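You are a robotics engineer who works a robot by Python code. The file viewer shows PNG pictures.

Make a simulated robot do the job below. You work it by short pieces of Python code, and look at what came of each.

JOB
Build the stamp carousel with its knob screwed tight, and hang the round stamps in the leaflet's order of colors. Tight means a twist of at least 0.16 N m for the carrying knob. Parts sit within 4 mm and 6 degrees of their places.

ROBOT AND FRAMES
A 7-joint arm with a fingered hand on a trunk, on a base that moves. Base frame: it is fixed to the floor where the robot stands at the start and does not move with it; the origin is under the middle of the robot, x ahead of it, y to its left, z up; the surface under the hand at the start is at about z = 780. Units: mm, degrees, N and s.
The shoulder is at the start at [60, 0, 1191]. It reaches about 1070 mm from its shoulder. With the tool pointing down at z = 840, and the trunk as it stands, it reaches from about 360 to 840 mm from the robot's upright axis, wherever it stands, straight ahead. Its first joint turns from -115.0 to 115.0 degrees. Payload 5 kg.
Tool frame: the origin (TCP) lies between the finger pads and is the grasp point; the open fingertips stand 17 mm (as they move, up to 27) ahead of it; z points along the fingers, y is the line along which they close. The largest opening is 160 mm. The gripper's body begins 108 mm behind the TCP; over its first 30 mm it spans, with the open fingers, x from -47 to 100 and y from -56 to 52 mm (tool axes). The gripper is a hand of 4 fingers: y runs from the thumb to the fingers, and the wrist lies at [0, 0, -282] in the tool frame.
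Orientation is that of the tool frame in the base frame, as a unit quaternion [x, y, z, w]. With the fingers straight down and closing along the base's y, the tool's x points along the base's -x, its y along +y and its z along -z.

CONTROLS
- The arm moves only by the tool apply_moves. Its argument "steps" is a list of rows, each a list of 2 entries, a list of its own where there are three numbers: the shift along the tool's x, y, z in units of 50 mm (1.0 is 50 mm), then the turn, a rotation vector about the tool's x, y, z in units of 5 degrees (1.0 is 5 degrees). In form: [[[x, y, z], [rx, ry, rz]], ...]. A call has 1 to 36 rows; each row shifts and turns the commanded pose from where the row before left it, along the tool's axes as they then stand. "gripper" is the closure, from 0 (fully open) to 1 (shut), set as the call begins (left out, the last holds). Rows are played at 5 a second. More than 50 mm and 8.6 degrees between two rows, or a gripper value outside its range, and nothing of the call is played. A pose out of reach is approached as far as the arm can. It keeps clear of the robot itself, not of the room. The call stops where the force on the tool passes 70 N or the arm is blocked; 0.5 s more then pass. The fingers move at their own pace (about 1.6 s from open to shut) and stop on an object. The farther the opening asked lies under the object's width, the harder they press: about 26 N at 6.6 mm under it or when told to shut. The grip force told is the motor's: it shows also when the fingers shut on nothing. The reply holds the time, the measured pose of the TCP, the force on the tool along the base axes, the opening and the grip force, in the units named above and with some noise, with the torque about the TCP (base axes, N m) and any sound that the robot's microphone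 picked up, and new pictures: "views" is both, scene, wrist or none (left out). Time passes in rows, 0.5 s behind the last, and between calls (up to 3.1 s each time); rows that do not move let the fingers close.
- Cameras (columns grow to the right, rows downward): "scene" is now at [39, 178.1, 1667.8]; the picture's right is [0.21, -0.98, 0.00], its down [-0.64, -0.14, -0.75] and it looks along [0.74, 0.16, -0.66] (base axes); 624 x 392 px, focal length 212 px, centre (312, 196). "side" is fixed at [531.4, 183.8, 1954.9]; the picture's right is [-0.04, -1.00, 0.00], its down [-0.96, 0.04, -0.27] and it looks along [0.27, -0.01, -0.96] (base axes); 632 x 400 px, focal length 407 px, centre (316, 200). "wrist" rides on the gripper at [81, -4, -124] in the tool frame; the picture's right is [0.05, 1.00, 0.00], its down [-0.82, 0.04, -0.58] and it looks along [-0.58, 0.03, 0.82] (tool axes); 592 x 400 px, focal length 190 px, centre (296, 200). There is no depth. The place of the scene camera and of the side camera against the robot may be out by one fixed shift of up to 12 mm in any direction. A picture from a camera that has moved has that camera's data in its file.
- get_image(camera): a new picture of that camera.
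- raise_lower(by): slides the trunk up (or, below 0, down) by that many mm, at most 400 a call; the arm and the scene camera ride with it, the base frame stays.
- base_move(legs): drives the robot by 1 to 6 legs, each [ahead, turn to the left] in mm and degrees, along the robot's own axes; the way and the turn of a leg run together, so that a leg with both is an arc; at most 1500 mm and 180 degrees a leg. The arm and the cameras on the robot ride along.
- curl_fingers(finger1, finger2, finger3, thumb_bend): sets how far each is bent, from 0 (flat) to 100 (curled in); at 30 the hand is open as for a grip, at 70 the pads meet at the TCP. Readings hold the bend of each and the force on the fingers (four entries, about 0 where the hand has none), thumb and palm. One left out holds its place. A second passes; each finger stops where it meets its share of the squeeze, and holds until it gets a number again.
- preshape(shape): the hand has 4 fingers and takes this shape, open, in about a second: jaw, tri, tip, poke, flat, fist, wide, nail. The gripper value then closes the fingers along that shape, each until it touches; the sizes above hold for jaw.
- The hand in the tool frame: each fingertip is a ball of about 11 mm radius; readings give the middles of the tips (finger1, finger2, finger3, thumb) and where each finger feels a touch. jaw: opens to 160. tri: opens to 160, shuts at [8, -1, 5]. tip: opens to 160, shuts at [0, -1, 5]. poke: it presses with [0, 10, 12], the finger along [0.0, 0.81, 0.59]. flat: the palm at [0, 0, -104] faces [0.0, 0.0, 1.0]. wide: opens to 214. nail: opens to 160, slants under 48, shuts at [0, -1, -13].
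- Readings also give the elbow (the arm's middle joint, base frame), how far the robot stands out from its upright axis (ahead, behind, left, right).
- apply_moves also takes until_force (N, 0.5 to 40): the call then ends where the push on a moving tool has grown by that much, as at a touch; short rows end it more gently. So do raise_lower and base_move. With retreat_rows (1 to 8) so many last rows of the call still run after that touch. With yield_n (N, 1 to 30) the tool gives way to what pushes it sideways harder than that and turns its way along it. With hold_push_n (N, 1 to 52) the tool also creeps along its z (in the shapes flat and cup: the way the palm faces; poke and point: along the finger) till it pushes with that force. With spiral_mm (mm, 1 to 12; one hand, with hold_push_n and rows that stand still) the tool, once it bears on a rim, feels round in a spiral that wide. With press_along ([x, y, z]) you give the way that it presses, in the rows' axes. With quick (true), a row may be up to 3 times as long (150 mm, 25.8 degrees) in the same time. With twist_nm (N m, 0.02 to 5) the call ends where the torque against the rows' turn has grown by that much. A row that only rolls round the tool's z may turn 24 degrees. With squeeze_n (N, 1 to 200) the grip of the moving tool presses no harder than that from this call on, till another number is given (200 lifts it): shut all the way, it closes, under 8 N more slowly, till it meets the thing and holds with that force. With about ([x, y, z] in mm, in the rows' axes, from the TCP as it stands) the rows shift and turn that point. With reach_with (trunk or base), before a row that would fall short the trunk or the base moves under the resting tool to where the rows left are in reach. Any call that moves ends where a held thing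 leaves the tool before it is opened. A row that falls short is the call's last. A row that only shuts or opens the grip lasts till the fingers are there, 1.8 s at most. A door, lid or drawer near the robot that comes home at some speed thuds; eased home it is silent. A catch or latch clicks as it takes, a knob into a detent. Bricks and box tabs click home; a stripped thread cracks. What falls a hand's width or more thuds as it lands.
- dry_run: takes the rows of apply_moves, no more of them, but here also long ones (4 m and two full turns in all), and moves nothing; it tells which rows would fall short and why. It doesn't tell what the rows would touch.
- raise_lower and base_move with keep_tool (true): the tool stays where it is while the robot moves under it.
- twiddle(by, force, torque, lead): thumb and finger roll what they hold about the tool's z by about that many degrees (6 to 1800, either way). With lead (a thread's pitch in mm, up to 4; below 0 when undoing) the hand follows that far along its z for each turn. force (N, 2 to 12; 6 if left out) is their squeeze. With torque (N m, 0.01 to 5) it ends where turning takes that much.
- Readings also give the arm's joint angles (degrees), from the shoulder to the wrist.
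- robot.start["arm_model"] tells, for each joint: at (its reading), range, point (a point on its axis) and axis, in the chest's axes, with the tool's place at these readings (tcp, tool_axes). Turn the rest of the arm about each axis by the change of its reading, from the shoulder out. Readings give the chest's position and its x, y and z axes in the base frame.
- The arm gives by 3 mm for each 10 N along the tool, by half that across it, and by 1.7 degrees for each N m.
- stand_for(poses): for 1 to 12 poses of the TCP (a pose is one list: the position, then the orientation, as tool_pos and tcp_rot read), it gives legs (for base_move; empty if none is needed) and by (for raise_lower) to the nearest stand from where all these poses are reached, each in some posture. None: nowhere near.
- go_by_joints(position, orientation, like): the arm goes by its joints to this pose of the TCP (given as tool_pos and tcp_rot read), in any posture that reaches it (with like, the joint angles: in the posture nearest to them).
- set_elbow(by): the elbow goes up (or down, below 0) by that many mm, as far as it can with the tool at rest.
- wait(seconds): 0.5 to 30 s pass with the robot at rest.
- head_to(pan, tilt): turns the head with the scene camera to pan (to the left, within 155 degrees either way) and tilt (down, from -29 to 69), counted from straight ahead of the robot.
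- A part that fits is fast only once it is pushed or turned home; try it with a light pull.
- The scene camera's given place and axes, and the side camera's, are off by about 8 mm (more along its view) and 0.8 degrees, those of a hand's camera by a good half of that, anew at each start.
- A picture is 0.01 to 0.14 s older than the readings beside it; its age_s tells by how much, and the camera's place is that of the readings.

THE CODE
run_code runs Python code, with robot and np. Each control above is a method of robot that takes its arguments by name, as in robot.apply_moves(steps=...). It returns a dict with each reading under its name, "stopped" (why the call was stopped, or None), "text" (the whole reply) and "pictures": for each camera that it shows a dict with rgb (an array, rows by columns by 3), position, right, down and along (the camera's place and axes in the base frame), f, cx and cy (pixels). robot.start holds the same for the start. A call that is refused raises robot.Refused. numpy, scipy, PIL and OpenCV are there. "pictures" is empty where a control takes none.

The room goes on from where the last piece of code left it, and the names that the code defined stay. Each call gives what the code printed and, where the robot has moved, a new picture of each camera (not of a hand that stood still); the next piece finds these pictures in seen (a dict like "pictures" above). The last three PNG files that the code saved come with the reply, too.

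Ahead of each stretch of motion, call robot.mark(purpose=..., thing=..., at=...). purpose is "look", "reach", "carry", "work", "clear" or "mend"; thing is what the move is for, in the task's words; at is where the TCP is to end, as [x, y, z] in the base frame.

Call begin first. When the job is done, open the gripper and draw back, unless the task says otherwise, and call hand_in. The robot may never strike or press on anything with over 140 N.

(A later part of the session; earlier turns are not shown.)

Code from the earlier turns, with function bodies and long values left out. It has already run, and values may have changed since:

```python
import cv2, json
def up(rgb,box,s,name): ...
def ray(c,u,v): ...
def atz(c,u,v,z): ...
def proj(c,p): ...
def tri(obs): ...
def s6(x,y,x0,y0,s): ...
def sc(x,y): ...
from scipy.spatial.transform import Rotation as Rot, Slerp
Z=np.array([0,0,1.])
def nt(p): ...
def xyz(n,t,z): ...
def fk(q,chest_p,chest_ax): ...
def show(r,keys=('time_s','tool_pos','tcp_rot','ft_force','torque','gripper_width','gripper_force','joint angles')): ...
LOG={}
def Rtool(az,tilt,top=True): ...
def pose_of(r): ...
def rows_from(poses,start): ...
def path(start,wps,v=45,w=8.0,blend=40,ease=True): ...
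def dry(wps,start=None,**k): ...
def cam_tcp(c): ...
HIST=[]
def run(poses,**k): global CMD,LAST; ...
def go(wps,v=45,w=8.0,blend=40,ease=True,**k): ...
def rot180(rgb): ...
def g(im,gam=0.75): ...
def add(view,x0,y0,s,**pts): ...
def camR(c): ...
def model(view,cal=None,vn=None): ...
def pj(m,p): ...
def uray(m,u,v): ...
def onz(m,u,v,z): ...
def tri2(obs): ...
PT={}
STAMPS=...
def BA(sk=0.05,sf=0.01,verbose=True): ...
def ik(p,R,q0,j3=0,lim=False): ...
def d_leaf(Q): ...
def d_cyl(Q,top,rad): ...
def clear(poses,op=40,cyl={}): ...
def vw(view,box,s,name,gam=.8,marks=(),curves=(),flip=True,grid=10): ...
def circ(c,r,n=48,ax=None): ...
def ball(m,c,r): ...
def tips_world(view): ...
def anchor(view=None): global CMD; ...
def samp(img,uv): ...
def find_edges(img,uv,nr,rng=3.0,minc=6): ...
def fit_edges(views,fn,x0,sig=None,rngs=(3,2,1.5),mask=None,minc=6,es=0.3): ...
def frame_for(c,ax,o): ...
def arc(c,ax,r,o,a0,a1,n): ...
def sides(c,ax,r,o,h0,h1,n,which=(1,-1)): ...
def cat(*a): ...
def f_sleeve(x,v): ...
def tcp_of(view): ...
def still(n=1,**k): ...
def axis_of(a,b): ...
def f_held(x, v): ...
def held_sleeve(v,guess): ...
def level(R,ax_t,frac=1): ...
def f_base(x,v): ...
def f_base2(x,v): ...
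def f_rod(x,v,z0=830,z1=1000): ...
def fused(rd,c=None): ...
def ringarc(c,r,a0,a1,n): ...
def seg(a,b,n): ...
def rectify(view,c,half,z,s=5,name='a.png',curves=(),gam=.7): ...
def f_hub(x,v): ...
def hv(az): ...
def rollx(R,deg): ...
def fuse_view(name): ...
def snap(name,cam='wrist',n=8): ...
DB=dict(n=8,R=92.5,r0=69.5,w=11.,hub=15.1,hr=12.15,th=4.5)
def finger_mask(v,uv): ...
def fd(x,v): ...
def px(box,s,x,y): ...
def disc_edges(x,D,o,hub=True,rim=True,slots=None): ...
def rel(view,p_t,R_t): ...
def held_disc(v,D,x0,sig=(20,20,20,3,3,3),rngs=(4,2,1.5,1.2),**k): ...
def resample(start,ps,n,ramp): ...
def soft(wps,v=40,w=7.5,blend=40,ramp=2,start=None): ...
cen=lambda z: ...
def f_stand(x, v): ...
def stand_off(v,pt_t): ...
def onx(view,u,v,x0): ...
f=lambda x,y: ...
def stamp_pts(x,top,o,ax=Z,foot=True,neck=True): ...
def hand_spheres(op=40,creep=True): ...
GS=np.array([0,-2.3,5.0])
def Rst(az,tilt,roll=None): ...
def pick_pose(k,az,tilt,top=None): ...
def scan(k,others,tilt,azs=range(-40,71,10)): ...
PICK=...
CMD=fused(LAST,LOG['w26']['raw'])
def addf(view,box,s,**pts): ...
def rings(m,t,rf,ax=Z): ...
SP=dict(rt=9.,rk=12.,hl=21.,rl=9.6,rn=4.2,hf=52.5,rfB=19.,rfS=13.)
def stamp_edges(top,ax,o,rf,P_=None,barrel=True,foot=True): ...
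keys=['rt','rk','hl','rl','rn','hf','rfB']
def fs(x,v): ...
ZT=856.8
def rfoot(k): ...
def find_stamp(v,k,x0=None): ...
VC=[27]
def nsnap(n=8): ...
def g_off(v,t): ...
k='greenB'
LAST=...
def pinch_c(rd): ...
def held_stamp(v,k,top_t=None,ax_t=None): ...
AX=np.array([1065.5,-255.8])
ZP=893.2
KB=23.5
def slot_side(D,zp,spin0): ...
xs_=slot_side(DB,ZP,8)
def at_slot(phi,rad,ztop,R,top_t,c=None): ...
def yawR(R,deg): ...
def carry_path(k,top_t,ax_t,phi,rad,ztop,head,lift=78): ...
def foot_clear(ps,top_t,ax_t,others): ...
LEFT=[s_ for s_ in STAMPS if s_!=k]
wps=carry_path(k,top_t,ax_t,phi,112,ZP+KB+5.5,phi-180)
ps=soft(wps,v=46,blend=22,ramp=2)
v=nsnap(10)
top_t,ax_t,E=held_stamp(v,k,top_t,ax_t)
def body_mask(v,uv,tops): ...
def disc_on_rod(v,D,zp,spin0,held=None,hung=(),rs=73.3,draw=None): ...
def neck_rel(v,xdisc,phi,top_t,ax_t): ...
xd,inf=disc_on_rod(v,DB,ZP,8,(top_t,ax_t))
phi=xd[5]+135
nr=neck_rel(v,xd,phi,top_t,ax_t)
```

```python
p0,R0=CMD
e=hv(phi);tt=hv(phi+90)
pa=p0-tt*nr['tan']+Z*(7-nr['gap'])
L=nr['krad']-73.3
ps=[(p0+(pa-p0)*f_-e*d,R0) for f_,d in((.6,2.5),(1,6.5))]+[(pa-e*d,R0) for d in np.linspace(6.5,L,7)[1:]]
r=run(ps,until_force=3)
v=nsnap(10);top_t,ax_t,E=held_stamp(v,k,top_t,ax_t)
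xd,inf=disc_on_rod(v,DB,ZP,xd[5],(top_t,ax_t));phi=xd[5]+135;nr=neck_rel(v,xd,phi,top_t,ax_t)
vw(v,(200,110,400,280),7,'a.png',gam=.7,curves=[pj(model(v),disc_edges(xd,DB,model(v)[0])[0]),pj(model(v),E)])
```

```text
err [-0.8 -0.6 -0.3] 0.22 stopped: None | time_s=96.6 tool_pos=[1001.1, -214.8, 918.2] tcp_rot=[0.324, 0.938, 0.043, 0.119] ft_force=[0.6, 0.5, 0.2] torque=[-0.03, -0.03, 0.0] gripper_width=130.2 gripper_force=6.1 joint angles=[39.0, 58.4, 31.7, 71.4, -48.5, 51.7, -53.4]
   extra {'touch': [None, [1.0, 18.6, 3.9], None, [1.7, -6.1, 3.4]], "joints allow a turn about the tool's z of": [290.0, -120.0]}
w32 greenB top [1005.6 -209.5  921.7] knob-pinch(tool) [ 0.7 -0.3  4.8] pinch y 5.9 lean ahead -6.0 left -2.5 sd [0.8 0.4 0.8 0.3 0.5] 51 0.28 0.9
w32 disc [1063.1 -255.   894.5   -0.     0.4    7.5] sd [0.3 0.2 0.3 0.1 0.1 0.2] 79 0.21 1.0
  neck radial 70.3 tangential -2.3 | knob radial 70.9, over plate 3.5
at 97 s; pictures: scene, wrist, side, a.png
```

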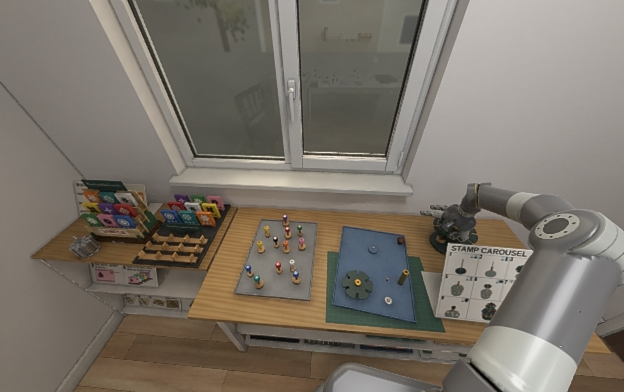

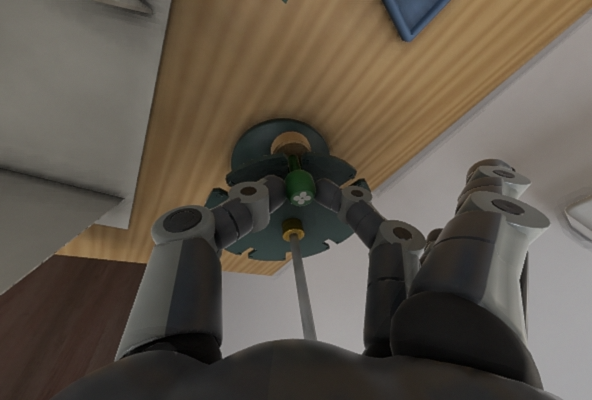

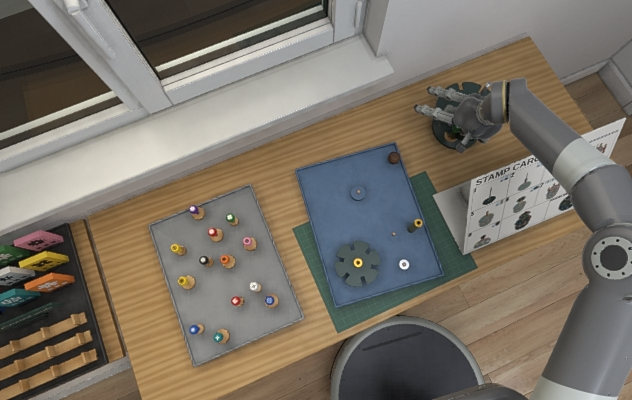

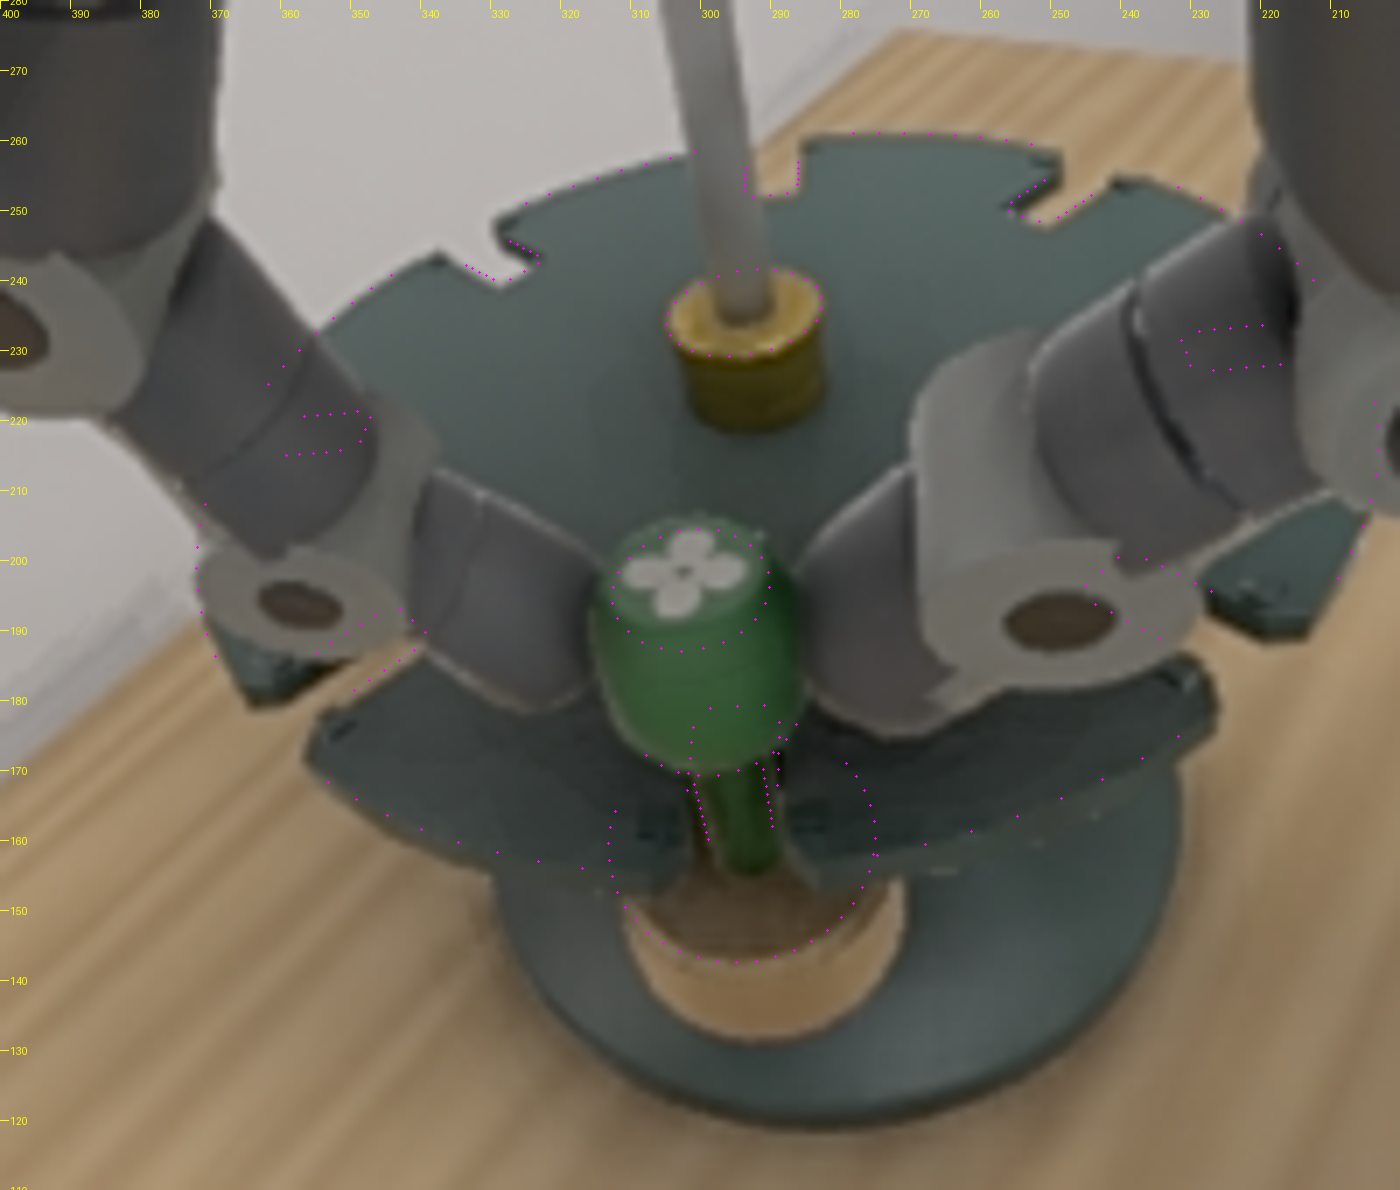

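```python
top_t,ax_t,E=held_stamp('w31',k)
def shift(va,vb,box):
    u0,v0,u1,v1=box;A=LOG[va]['rgb'][v0:v1,u0:u1].mean(2).astype(np.float32);B=LOG[vb]['rgb'][v0:v1,u0:u1].mean(2).astype(np.float32)
    M=np.eye(2,3,dtype=np.float32)
    try: cc,M=cv2.findTransformECC(A,B,M,cv2.MOTION_TRANSLATION,(3,50,1e-6),None,1)
    except Exception: return None
    return M[:,2].round(2),round(cc,2)
def top_shift(va,vb,top_t):
    p,R=tcp_of(va);c=pj(model(va),p+R@top_t).round().astype(int);return shift(va,vb,(c[0]-10,c[1]-7,c[0]+10,c[1]+7))
print('top shift',top_shift('w31',v,top_t))
nr=neck_rel(v,xd,phi,top_t,ax_t)
def arc_rows(phi,dphi,r0,r1,dz,n,dhead=0):
    """rows that take the knob round the rod, from the present command"""
    p0,R0=CMD;kp=p0+R0@GS;c=kp-hv(phi)*r0;wt=np.ones(n);wt[0]=.45;wt[-1]=.35;wt[1]=.85;wt[-2]=.75;fs_=np.cumsum(wt)/wt.sum();out=[]
    for f_ in fs_:
        R=yawR(R0,dhead*f_);q=c+hv(phi+dphi*f_)*(r0+(r1-r0)*min(1,2*f_))+Z*dz*f_;out.append((q-R@GS,R))
    return out
robot.mark(purpose='work',thing='turn the big disc to its next slot by the green stamp',at=arc_rows(phi,-40,nr['krad'],73.3,-2,8)[-1][0].round().tolist())
r=run(arc_rows(phi,-40,nr['krad'],73.3,5-nr['gap'],9),until_force=3)
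v=nsnap(10);print('top shift',top_shift('w31',v,top_t))
xd,inf=disc_on_rod(v,DB,ZP,xd[5]-40,(top_t,ax_t));phi=xd[5]+135;nr=neck_rel(v,xd,phi,top_t,ax_t);print(phi)
p,R=tcp_of(v);E=stamp_edges(p+R@top_t,R@ax_t,model(v)[0],rfoot(k))[0]
vw(v,(140,110,380,280),6,'a.png',gam=.7,curves=[pj(model(v),disc_edges(xd,DB,model(v)[0])[0]),pj(model(v),E)])
```

```text
w31 greenB top [ 979.1 -190.1  918.2] knob-pinch(tool) [-0.3 -0.   3.1] pinch y 5.9 lean ahead -3.8 left 0.3 sd [0.5 0.3 0.5 0.2 0.3] 59 0.2 0.93
top shift (array([-0.05, -0.02], dtype=float32), 1.0)
  neck radial 70.2 tangential -1.4 | knob radial 70.8, over plate 5.4
err [-0.4 -1.8 -1.9] 0.22 stopped: None | time_s=99.2 tool_pos=[1041.8, -187.5, 916.2] tcp_rot=[0.324, 0.938, 0.043, 0.119] ft_force=[-1.6, -0.4, 1.2] torque=[-0.01, 0.03, 0.01] gripper_width=130.2 gripper_force=6.3 joint angles=[33.2, 63.7, 30.7, 59.7, -49.0, 57.7, -56.1]
   extra {'touch': [None, [1.6, 17.8, 3.9], None, [1.3, -5.3, 3.1]], "joints allow a turn about the tool's z of": [280.0, -120.0]}
top shift (array([-0.07,  0.06], dtype=float32), 0.99)
w33 disc [1064.8 -254.9  894.     0.     0.1  -28.1] sd [0.1 0.1 0.1 0.1 0.1 0.1] 96 0.22 0.97
  neck radial 73.5 tangential -5.0 | knob radial 73.9, over plate 4.9
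106.88608733844018
at 99 s; pictures: scene, wrist, side, a.png
```

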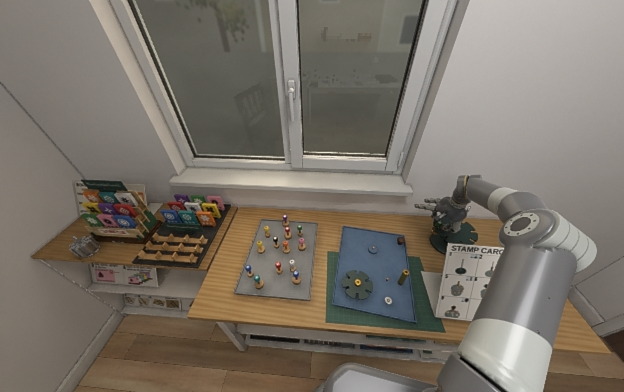

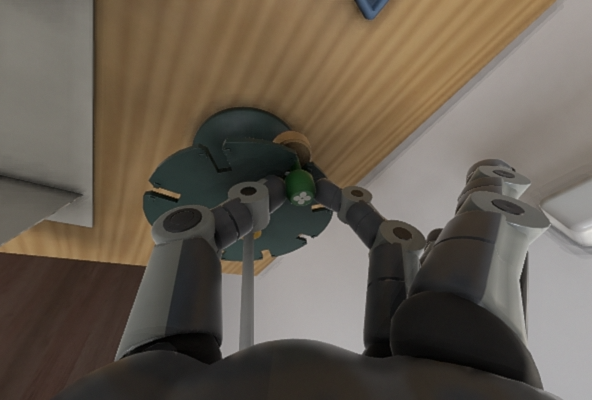

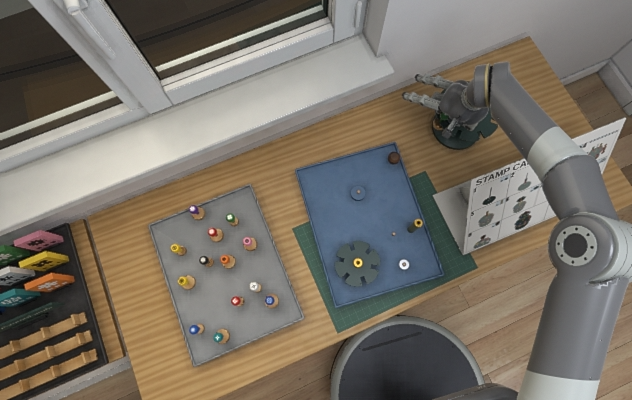

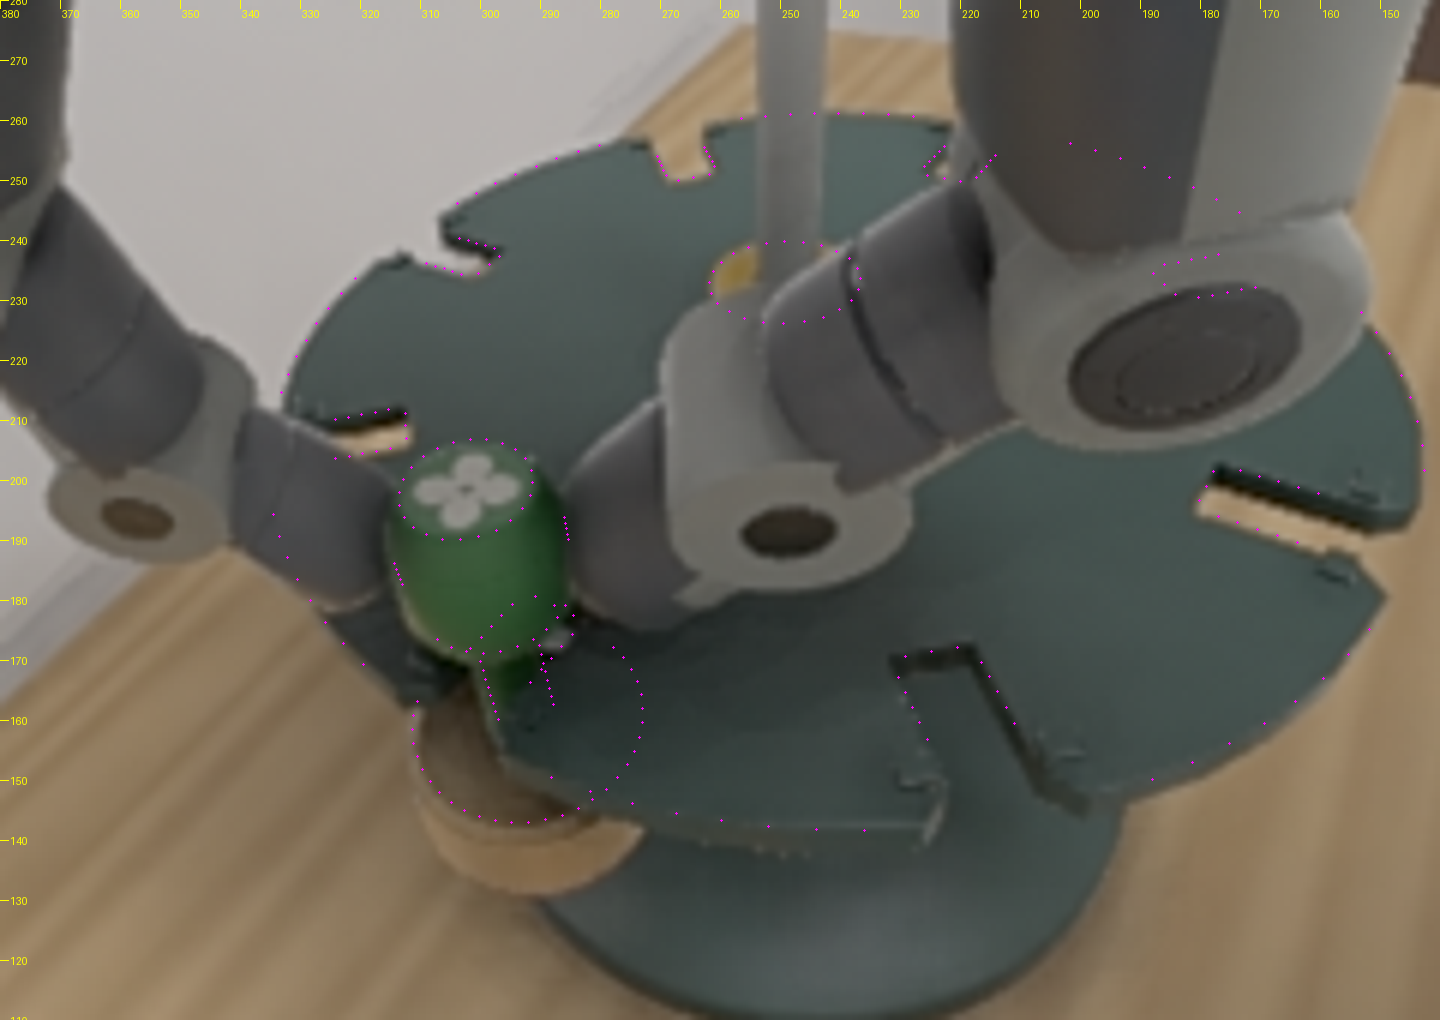

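```python
def stamp_edges(top,ax,o,rf,P_=None,barrel=True,foot=True,ftop=True):
    P_=P_ or SP;top=np.array(top)
    d=o-(top-ax*25);el=np.arcsin((d@ax)/np.linalg.norm(d));tn=max(np.tan(el),0.05)
    parts=[arc(top,ax,P_['rt'],o,0,345,24),arc(top-ax*P_['hl'],ax,P_['rl'],o,-55,55,10)]
    if barrel:parts.append(sides(top,ax,P_['rk'],o,-13.5,-9,5))
    h0=min(P_['hl']+P_['rl']*tn+2,P_['hf']-3)
    parts.append(sides(top,ax,P_['rn'],o,-P_['hf']+1,-h0,8))
    if foot:
        parts+=[arc(top-ax*P_['hb'],ax,rf,o,-70,70,22),sides(top,ax,rf,o,-P_['hb']+2,-P_['hf']-2,4),arc(top-ax*(P_['hf']+.5),ax,rf,o,95,120,4),arc(top-ax*(P_['hf']+.5),ax,rf,o,240,265,4)]
    return cat(*parts)
SP['hb']=68.
def fs(x,v):
    P_=dict(SP,**dict(zip(keys,x[3:])));return stamp_edges(x[:3],Z,model(v)[0],P_['rfB'],P_)
keys=['rt','rk','hl','rl','rn','hb','rfB']
x,sd,inf=fit_edges(['w28'],fs,[489.5,389.5,856.8]+[SP[k_] for k_ in keys],sig=[2,2,.05,.5,.5,.05,.5,.5,4,1],rngs=(3,1.5,1.2),minc=5);print(x,sd.round(2),inf['med'],inf['inl'])
SP.update(dict(zip(keys,x[3:])))
def held_stamp(v,k,pre_t,ax_t=None,verbose=True):
    """pre_t: the stamp's top in the tool frame before the grip (fixes the depth along the view)"""
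    p,R=tcp_of(v);pc=pinch_c(LOG[v]['read']);m=model(v)
    t0=np.array(pre_t,float);a0=R.T@Z if ax_t is None else ax_t
    t0=t0+[0,pc[1]-(t0-a0*11)[1],0];t0=p+R@t0;vd=(t0-m[0])/np.linalg.norm(t0-m[0]);e1=np.cross(vd,Z);e1/=np.linalg.norm(e1);B=np.stack([vd,e1,np.cross(vd,e1)],1)
    fn=lambda x,v:stamp_edges(t0+B@x[:3],axis_of(x[3],x[4]),m[0],rfoot(k),barrel=False)
    l=R[:,1].copy();l[2]=0;l/=np.linalg.norm(l);a=np.cross(l,Z);best=None
    for da,dl in((0,0),(4,0),(-4,0),(0,4),(0,-4),(8,0),(-8,0)):
        ai=R@a0+np.radians(da)*a+np.radians(dl)*l;ai/=np.linalg.norm(ai)
        x,sd,inf=fit_edges([v],fn,[0,0,0,-np.degrees(ai[1]),np.degrees(ai[0])],sig=[.3,2,2,6,6],rngs=(4,2.5,1.5,1.2),minc=5)
        sc_=inf['n']*inf['inl']-20*inf['med']
        if best is None or sc_>best[0]:best=(sc_,x,sd,inf)
    _,x,sd,inf=best;ax=axis_of(x[3],x[4]);t=t0+B@x[:3]
    if verbose:print(v,k,'top',t.round(1),'d',x[:3].round(1),'pinch y %.1f lean ahead %.1f left %.1f'%(pc[1],np.degrees(ax@a),np.degrees(ax@l)),inf['n'],round(inf['med'],2),round(inf['inl'],2))
    return R.T@(t-p),R.T@ax,fn(x,v)[0]
t=find_stamp('w28',k);p,R=tcp_of('w28');pre_t=R.T@(t+Z*.5-p)
top_t,ax_t,E=held_stamp('w29',k,pre_t)
top_t,ax_t,E=held_stamp('w31',k,top_t,ax_t)
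vw('w31',(250,120,350,215),9,'b.png',curves=[pj(model('w31'),E)])
nr=neck_rel(v,xd,phi,top_t,ax_t)
```

```text
[489.806 389.223 856.793   6.483  11.8    20.763  10.968   4.607  68.994  18.721] [0.18 0.13 0.05 0.12 0.08 0.05 0.19 0.07 0.66 0.14] 0.1388742970575769 0.9493670886075949
w28 greenB [490.  389.1 856.4] vs map [0.4 0.1] 81 0.13 0.89
w29 greenB top [495.5 396.7 857.4] d [-0.3 -0.9  1.6] pinch y 5.6 lean ahead -1.0 left 3.1 74 0.2 0.96
w31 greenB top [ 977.9 -189.8  918.6] d [-0.2  0.3  0.4] pinch y 5.9 lean ahead -1.5 left 0.5 66 0.21 0.89
  neck radial 75.0 tangential -3.2 | knob radial 75.2, over plate 5.3
at 99 s; pictures: b.png
```

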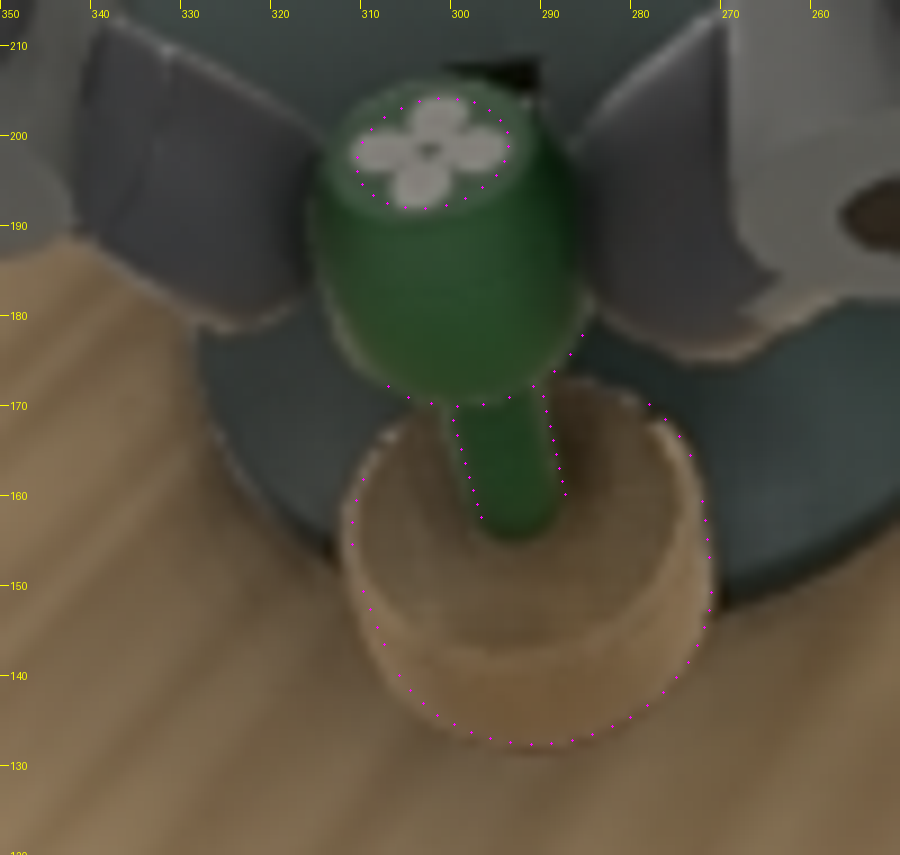

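```python
SP['rt']=8.7
def stamp_edges(top,ax,o,rf,P_=None,barrel=True,foot=True):
    P_=P_ or SP;top=np.array(top)
    d=o-(top-ax*25);el=np.arcsin((d@ax)/np.linalg.norm(d));tn=max(np.tan(el),0.05)
    parts=[arc(top,ax,P_['rt'],o,135,225,10),arc(top-ax*P_['hl'],ax,P_['rl'],o,-55,55,12)]
    if barrel:parts.append(sides(top,ax,P_['rk'],o,-13.5,-9,5))
    h0=min(P_['hl']+P_['rl']*tn+2,P_['hf']-3)
    if foot:
        parts.append(sides(top,ax,P_['rn'],o,-P_['hf']+1,-h0,8))
        parts+=[arc(top-ax*P_['hb'],ax,rf,o,-70,70,22),sides(top,ax,rf,o,-P_['hb']+2,-P_['hf']-2,4),arc(top-ax*(P_['hf']+.5),ax,rf,o,95,120,4),arc(top-ax*(P_['hf']+.5),ax,rf,o,240,265,4)]
    return cat(*parts)
robot.mark(purpose='carry',thing='big green stamp into its slot',at=(CMD[0]-hv(phi)*3.3-Z*4).round().tolist())
p0,R0=CMD;p1=p0-hv(phi)*3.3
r=run([(p0-hv(phi)*1.7-Z*.5,R0),(p1-Z*1.5,R0)]+[(p1-Z*d,R0) for d in(2.5,3.5,4.5,5.5,6.5)],until_force=2)
v=nsnap(8);print('top shift',top_shift('w31',v,top_t))
xd,inf=disc_on_rod(v,DB,ZP,xd[5],(top_t,ax_t));phi=xd[5]+135;nr=neck_rel(v,xd,phi,top_t,ax_t);print(phi)
CMD=fused(LAST,LOG[v]['raw']);p0,R0=CMD
robot.mark(purpose='clear',thing='big green stamp',at=(p0+Z*45-hv(-37)*25).round().tolist())
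r=run([CMD]+soft([(p0+Z*22,R0),(p0+Z*45-hv(-37)*25,R0)],v=20,blend=10,ramp=1),gripper=0.72)
v=nsnap(10)
xd,inf=disc_on_rod(v,DB,ZP,xd[5],None,hung=(135,));phi=xd[5]+135
def hung_fit(v,xdisc,phi,rs=73.3,k='greenB',verbose=True):
    dn=axis_of(xdisc[3],xdisc[4]);t0=xdisc[:3]+hv(phi)*rs+dn*KB
    fn=lambda x,v:stamp_edges(x[:3],Z,model(v)[0],rfoot(k),foot=False)
    x,sd,inf=fit_edges([v],fn,t0,sig=[3,3,1.5],rngs=(4,2.5,1.5),minc=4,mask=finger_mask)
    d=x-xdisc[:3]
    if verbose:print('  hung %s: radial %.1f tangential %.1f top over plate %.1f'%(k,d@hv(phi),d@hv(phi+90),d@dn),sd.round(1),inf['n'],round(inf['med'],2))
    return x,fn(x,v)[0]
xh_,E=hung_fit(v,xd,phi)
vw(v,(160,80,380,260),6,'a.png',gam=.7,curves=[pj(model(v),disc_edges(xd,DB,model(v)[0])[0]),pj(model(v),E)])
```

```text
err [ 0.1 -1.7 -0.6] 0.22 stopped: None | time_s=101.0 tool_pos=[1043.3, -190.6, 911.0] tcp_rot=[0.324, 0.938, 0.043, 0.119] ft_force=[-0.6, -0.2, -0.5] torque=[0.02, 0.01, -0.01] gripper_width=130.1 gripper_force=7.1 joint angles=[33.3, 64.3, 30.5, 59.3, -48.9, 57.3, -56.4]
   extra {'touch': [None, [0.6, 17.4, 4.8], None, [1.7, -8.1, 5.2]], "joints allow a turn about the tool's z of": [280.0, -120.0]}
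top shift (array([ 0.07, -0.05], dtype=float32), 1.0)
w34 disc [1065.2 -254.8  894.8   -1.5   -1.1  -28.1] sd [0.1 0.1 0.1 0.1 0.1 0.1] 101 0.17 0.97
  neck radial 71.2 tangential -2.8 | knob radial 71.2, over plate 1.8
106.92516083156269
err [ 1.1 -1.4 -1.6] 0.25 stopped: None | time_s=103.2 tool_pos=[1024.2, -176.9, 955.2] tcp_rot=[0.325, 0.937, 0.044, 0.121] ft_force=[0.7, 0.3, -0.3] torque=[0.0, -0.03, 0.04] gripper_width=45.3 gripper_force=0.0 joint angles=[35.0, 57.9, 32.7, 66.1, -49.8, 58.0, -53.6]
   extra {"joints allow a turn about the tool's z of": [280.0, -120.0]}
w35 disc [1066.  -255.1  894.3   -0.2    0.1  -31.4] sd [0.2 0.2 0.3 0.2 0.2 0.2] 57 0.23 0.93
  hung greenB: radial 70.3 tangential 0.3 top over plate 24.2 [1.  0.7 1.5] 7 0.24
at 103 s; pictures: scene, wrist, side, a.png
```

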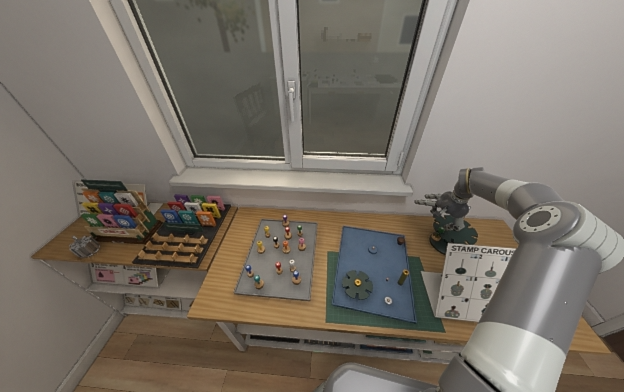

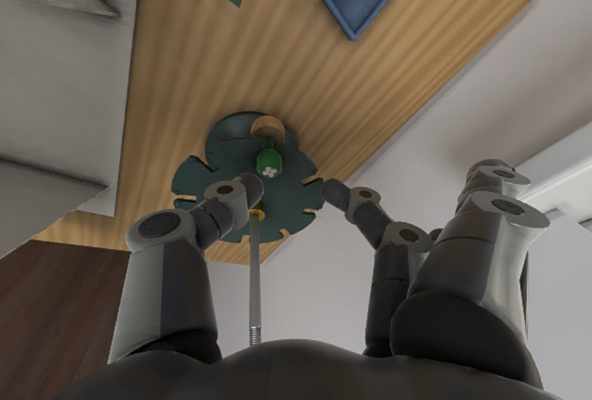

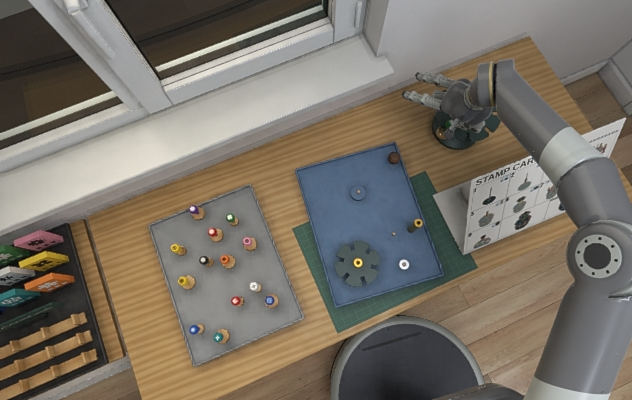

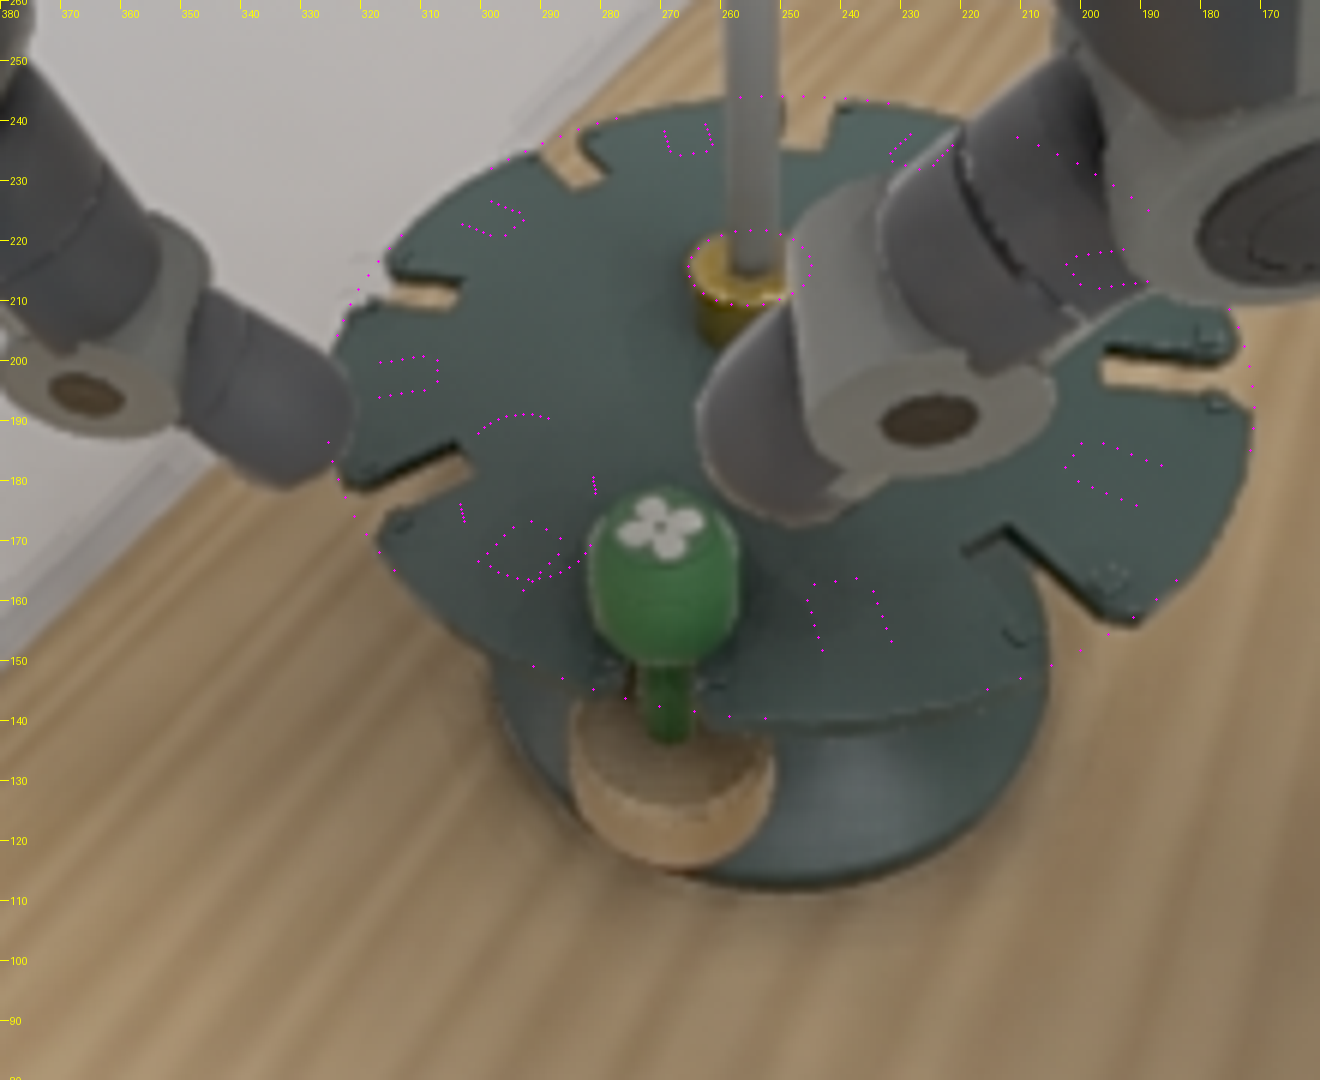

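```python
def disc_search(v,D,zp,spins,held=None,hung=(),rs=73.3):
    p,R=tcp_of(v) if v[0]=='w' else (None,None);m=model(v);sc_=[]
    for s0 in spins:
        tops=[(np.array([*(AX+rs*hv(s0+a)[:2]),zp+KB]),Z,False) for a in hung]
        if held is not None:tops.append((p+R@held[0],R@held[1],True))
        Pw,Tw=disc_edges([*AX,zp,0,0,s0],D,m[0],hub=False,rim=False);uv=pj(m,Pw);tn=pj(m,Pw+.05*Tw)-uv;tn/=np.linalg.norm(tn,axis=1,keepdims=True);nr_=np.stack([-tn[:,1],tn[:,0]],1)
        ok=body_mask(v,uv,tops);gr=np.linalg.norm(samp(LOG[v]['rgb'],uv+nr_*1.5)-samp(LOG[v]['rgb'],uv-nr_*1.5),axis=1)
        sc_.append(np.sqrt(np.minimum(gr[ok],80)).mean() if ok.any() else 0)
    i=int(np.argmax(sc_));return float(spins[i])
s_=disc_search(v,DB,ZP,np.arange(-35,10,1.),hung=(135,));print(s_)
xd,inf=disc_on_rod(v,DB,ZP,s_,None,hung=(135,));phi=xd[5]+135;print(phi)
xh_,E=hung_fit(v,xd,phi)
v2=nsnap(6);xd2,inf=disc_on_rod(v2,DB,ZP,xd[5],None,hung=(135,))
vw(v,(160,80,380,260),6,'a.png',gam=.7,curves=[pj(model(v),disc_edges(xd,DB,model(v)[0])[0]),pj(model(v),E)])
print([ (h['time_s'],h.get('touch')) for h in HIST[-3:]])
```

```text
-8.0
w35 disc [1064.9 -254.5  895.2    0.    -0.1   -8.5] sd [0.2 0.2 0.3 0.1 0.1 0.1] 106 0.21 0.99
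126.46688038337241
  hung greenB: radial 75.7 tangential -0.7 top over plate 23.6 [0.6 0.5 1.1] 27 0.34
w36 disc [1064.9 -254.5  895.2    0.    -0.1   -8.6] sd [0.2 0.2 0.3 0.1 0.1 0.1] 108 0.22 0.98
[(99.2, [None, [1.6, 17.8, 3.9], None, [1.3, -5.3, 3.1]]), (101.0, [None, [0.6, 17.4, 4.8], None, [1.7, -8.1, 5.2]]), (103.2, None)]
at 103 s; pictures: a.png
```

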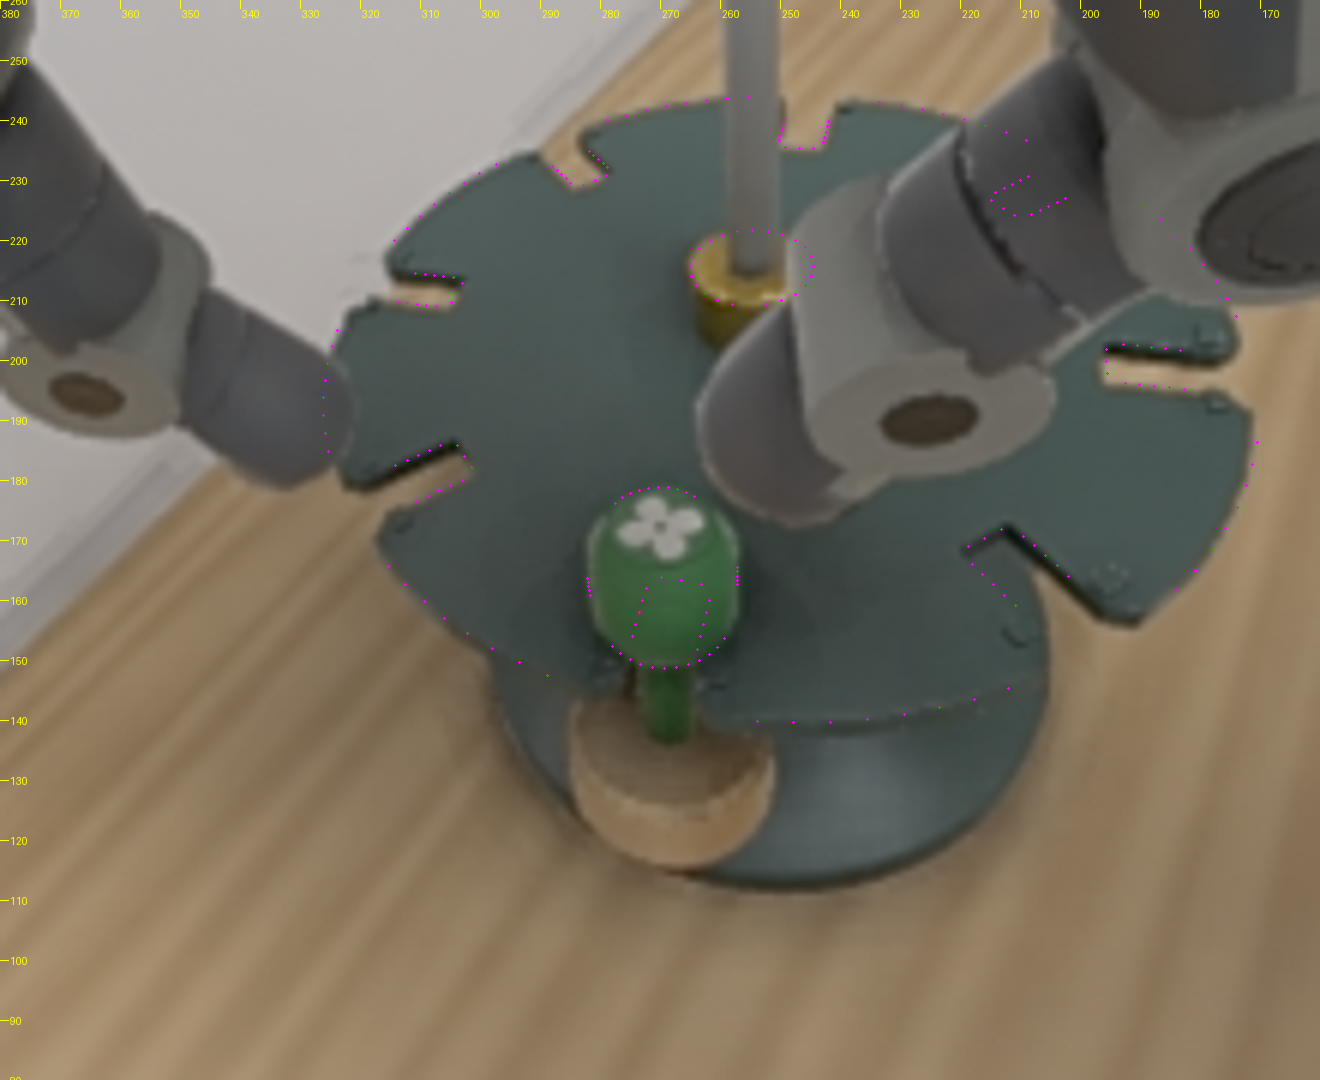

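```python
GH=8.0;ROLL=4
NAME=dict(greenB='big green',teal='teal',blueB='big blue',purple='purple',pink='pink',redB='big red',orange='orange',yellowB='big yellow',white='white',redS='small red',black='black',yellowS='small yellow',blueS='small blue',greenS='small green')
def pick_pose(k,az,tilt,top=None):
    R=Rst(az,tilt);t=np.array([*PT[k][:2],ZT]) if top is None else top
    return t-Z*GH-R@GS,R
def g_off(v,t):
    p,R=tcp_of(v);l=R[:,1].copy();l[2]=0;l/=np.linalg.norm(l);a=np.cross(l,Z)
    d=np.array(t)-Z*GH-(p+R@GS);print('  knob from pinch: ahead %.1f left %.1f up %.1f'%(d@a,d@l,d[2]));return d,a,l
def brief(r): return f"t={r['time_s']} q={np.round(r['joint angles']).astype(int).tolist()} F={r['ft_force']} elbow_nt={nt(np.array(r['elbow'])).round().astype(int).tolist()}"
def run(poses,**k):
    global CMD,LAST
    i=0
    while i<len(poses):
        ch=poses[i:i+36]
        r=robot.apply_moves(steps=rows_from(ch,CMD),**k);LAST=r;HIST.append({a:b for a,b in r.items() if a!='pictures'})
        CMD=ch[-1];i+=36
        p,R=pose_of(r);err=p-CMD[0];ea=np.degrees(Rot.from_matrix(CMD[1].T@R).magnitude())
        known=set(robot.start.keys())|{'touch','mean force',"joints allow a turn about the tool's z of"}
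        extra={a:b for a,b in r.items() if a not in known and not a.startswith('stopped')}
        if extra:print('   EXTRA',extra)
        if r['stopped'] or np.linalg.norm(err)>8 or ea>2.5:
            print('!! stopped/short:',r['stopped'],'err',err.round(1),round(ea,1),brief(r));CMD=fused(r);r['short']=True;return r
    print(' err',err.round(1),round(ea,1),brief(r));return r
def reach_stamp(k,first=(),grip=None):
    global CMD,LAST
    pg,Rg=pick_pose(k,*PICK[k]);CMD=fused(LAST);p0,R0=CMD
    robot.mark(purpose='reach',thing=NAME[k]+' stamp',at=pg.round().tolist())
    u=np.array([*(np.array([890,-20])-pg[:2]),0]);u/=np.linalg.norm(u)
    Rm=Rot.from_matrix([R0,Rg]).mean([.8,.2]).as_matrix()
    wps=list(first)+[(np.array([890,-20,max(p0[2]-5,955)]),Rm),(pg+Z*70+u*60,Rg),(pg+Z*36,Rg)]
    ps=soft(wps,v=48,w=8,blend=35,ramp=2)
    cl=clear(ps,45,{s_:(PT[s_],12) for s_ in LEFT});cl={a:b[0] for a,b in cl.items() if b[0]<30};print(len(ps),'rows',cl)
    assert min(list(cl.values())+[99])>5
    dr=robot.dry_run(steps=rows_from(ps+[(pg,Rg)],CMD));assert 'every row' in dr['text'],dr['text']
    r=run(ps,**({} if grip is None else dict(gripper=grip)));assert not r.get('short')
def grasp_stamp(k):
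    global CMD,LAST,PRE,HOLD
    v=nsnap();t=find_stamp(v,k);d,a,l=g_off(v,t);assert np.linalg.norm(d[:2])<9
    r=run(soft([(CMD[0]+d*[1,1,.4],CMD[1]),(CMD[0]+d,CMD[1])],v=14,blend=8,ramp=1),squeeze_n=14)
    v=nsnap();t=find_stamp(v,k,t[:2]);d,a,l=g_off(v,t)
    if abs(d@a)>2.0 or abs(d@l)>3.5 or abs(d[2])>1.8:
        r=run([(CMD[0]+d,CMD[1])]);v=nsnap();t=find_stamp(v,k,t[:2]);d,a,l=g_off(v,t)
    assert abs(d@a)<3 and abs(d@l)<4.5 and abs(d[2])<2.5
    p,R=tcp_of(v);PRE=R.T@(t+Z*.3-p)
    r=robot.curl_fingers(finger2=80,thumb_bend=64);LAST=r
    print(' grip',r['fingertips'][1],r['fingertips'][3],r['finger forces'],r['bend'],r.get('touch'))
    v=nsnap();top_t,ax_t,E=held_stamp(v,k,PRE);HOLD=(top_t,ax_t,v)
    vw(v,(230,120,360,230),7,'a.png',curves=[pj(model(v),E)])
    assert r['finger forces'][1]>2.5
k='teal'
reach_stamp(k)
xs_=slot_side(DB,ZP,-8.5);sv='s%d'%VC[0]
m=model(sv);vw(sv,(425,75,510,150),12,'b.png',curves=[pj(m,disc_edges(xs_,DB,m[0])[0])],marks=[pj(m,xs_[:3]+hv(xs_[5]+135)*73.3+Z*KB)])
grasp_stamp(k)
```

```text
20 rows {'teal': 19}
 err [-2.2 -3.   1.3] 0.4 t=107.6 q=[-33, 50, 37, 99, -70, 49, -3] F=[0.7, -0.5, -0.2] elbow_nt=[472, -58, 1418]
side disc [1065.8 -255.1  893.2   -0.    -0.    -8.9] 139 0.32
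w38 teal [478.8 454.3 856.7] vs map [1.6 0.9] 81 0.14 0.91
  knob from pinch: ahead 4.5 left 2.4 up -37.4
 err [-5.8 -0.  -0.7] 0.4 t=108.6 q=[-35, 54, 34, 97, -72, 46, 0] F=[0.3, -0.8, -1.0] elbow_nt=[483, -43, 1396]
w39 teal [476.8 455.  856. ] vs map [-0.4  1.6] 81 0.16 0.91
  knob from pinch: ahead 0.5 left -1.1 up 0.8
 grip [0.0, 15.2, 2.2] [0.5, -26.5, 6.0] [0.1, 3.8, 0.1, 0.0, 4.0, 0.0] [2.0, 69.0, 2.0, 64.0] [None, [0.4, 7.6, 1.9], None, [0.4, -16.0, 4.8]]
w40 teal top [476.2 453.  857.8] d [-1.6  0.4  0.1] pinch y -4.5 lean ahead -1.6 left -4.4 67 0.15 0.94
at 110 s; pictures: scene, wrist, side, b.png, a.png
```

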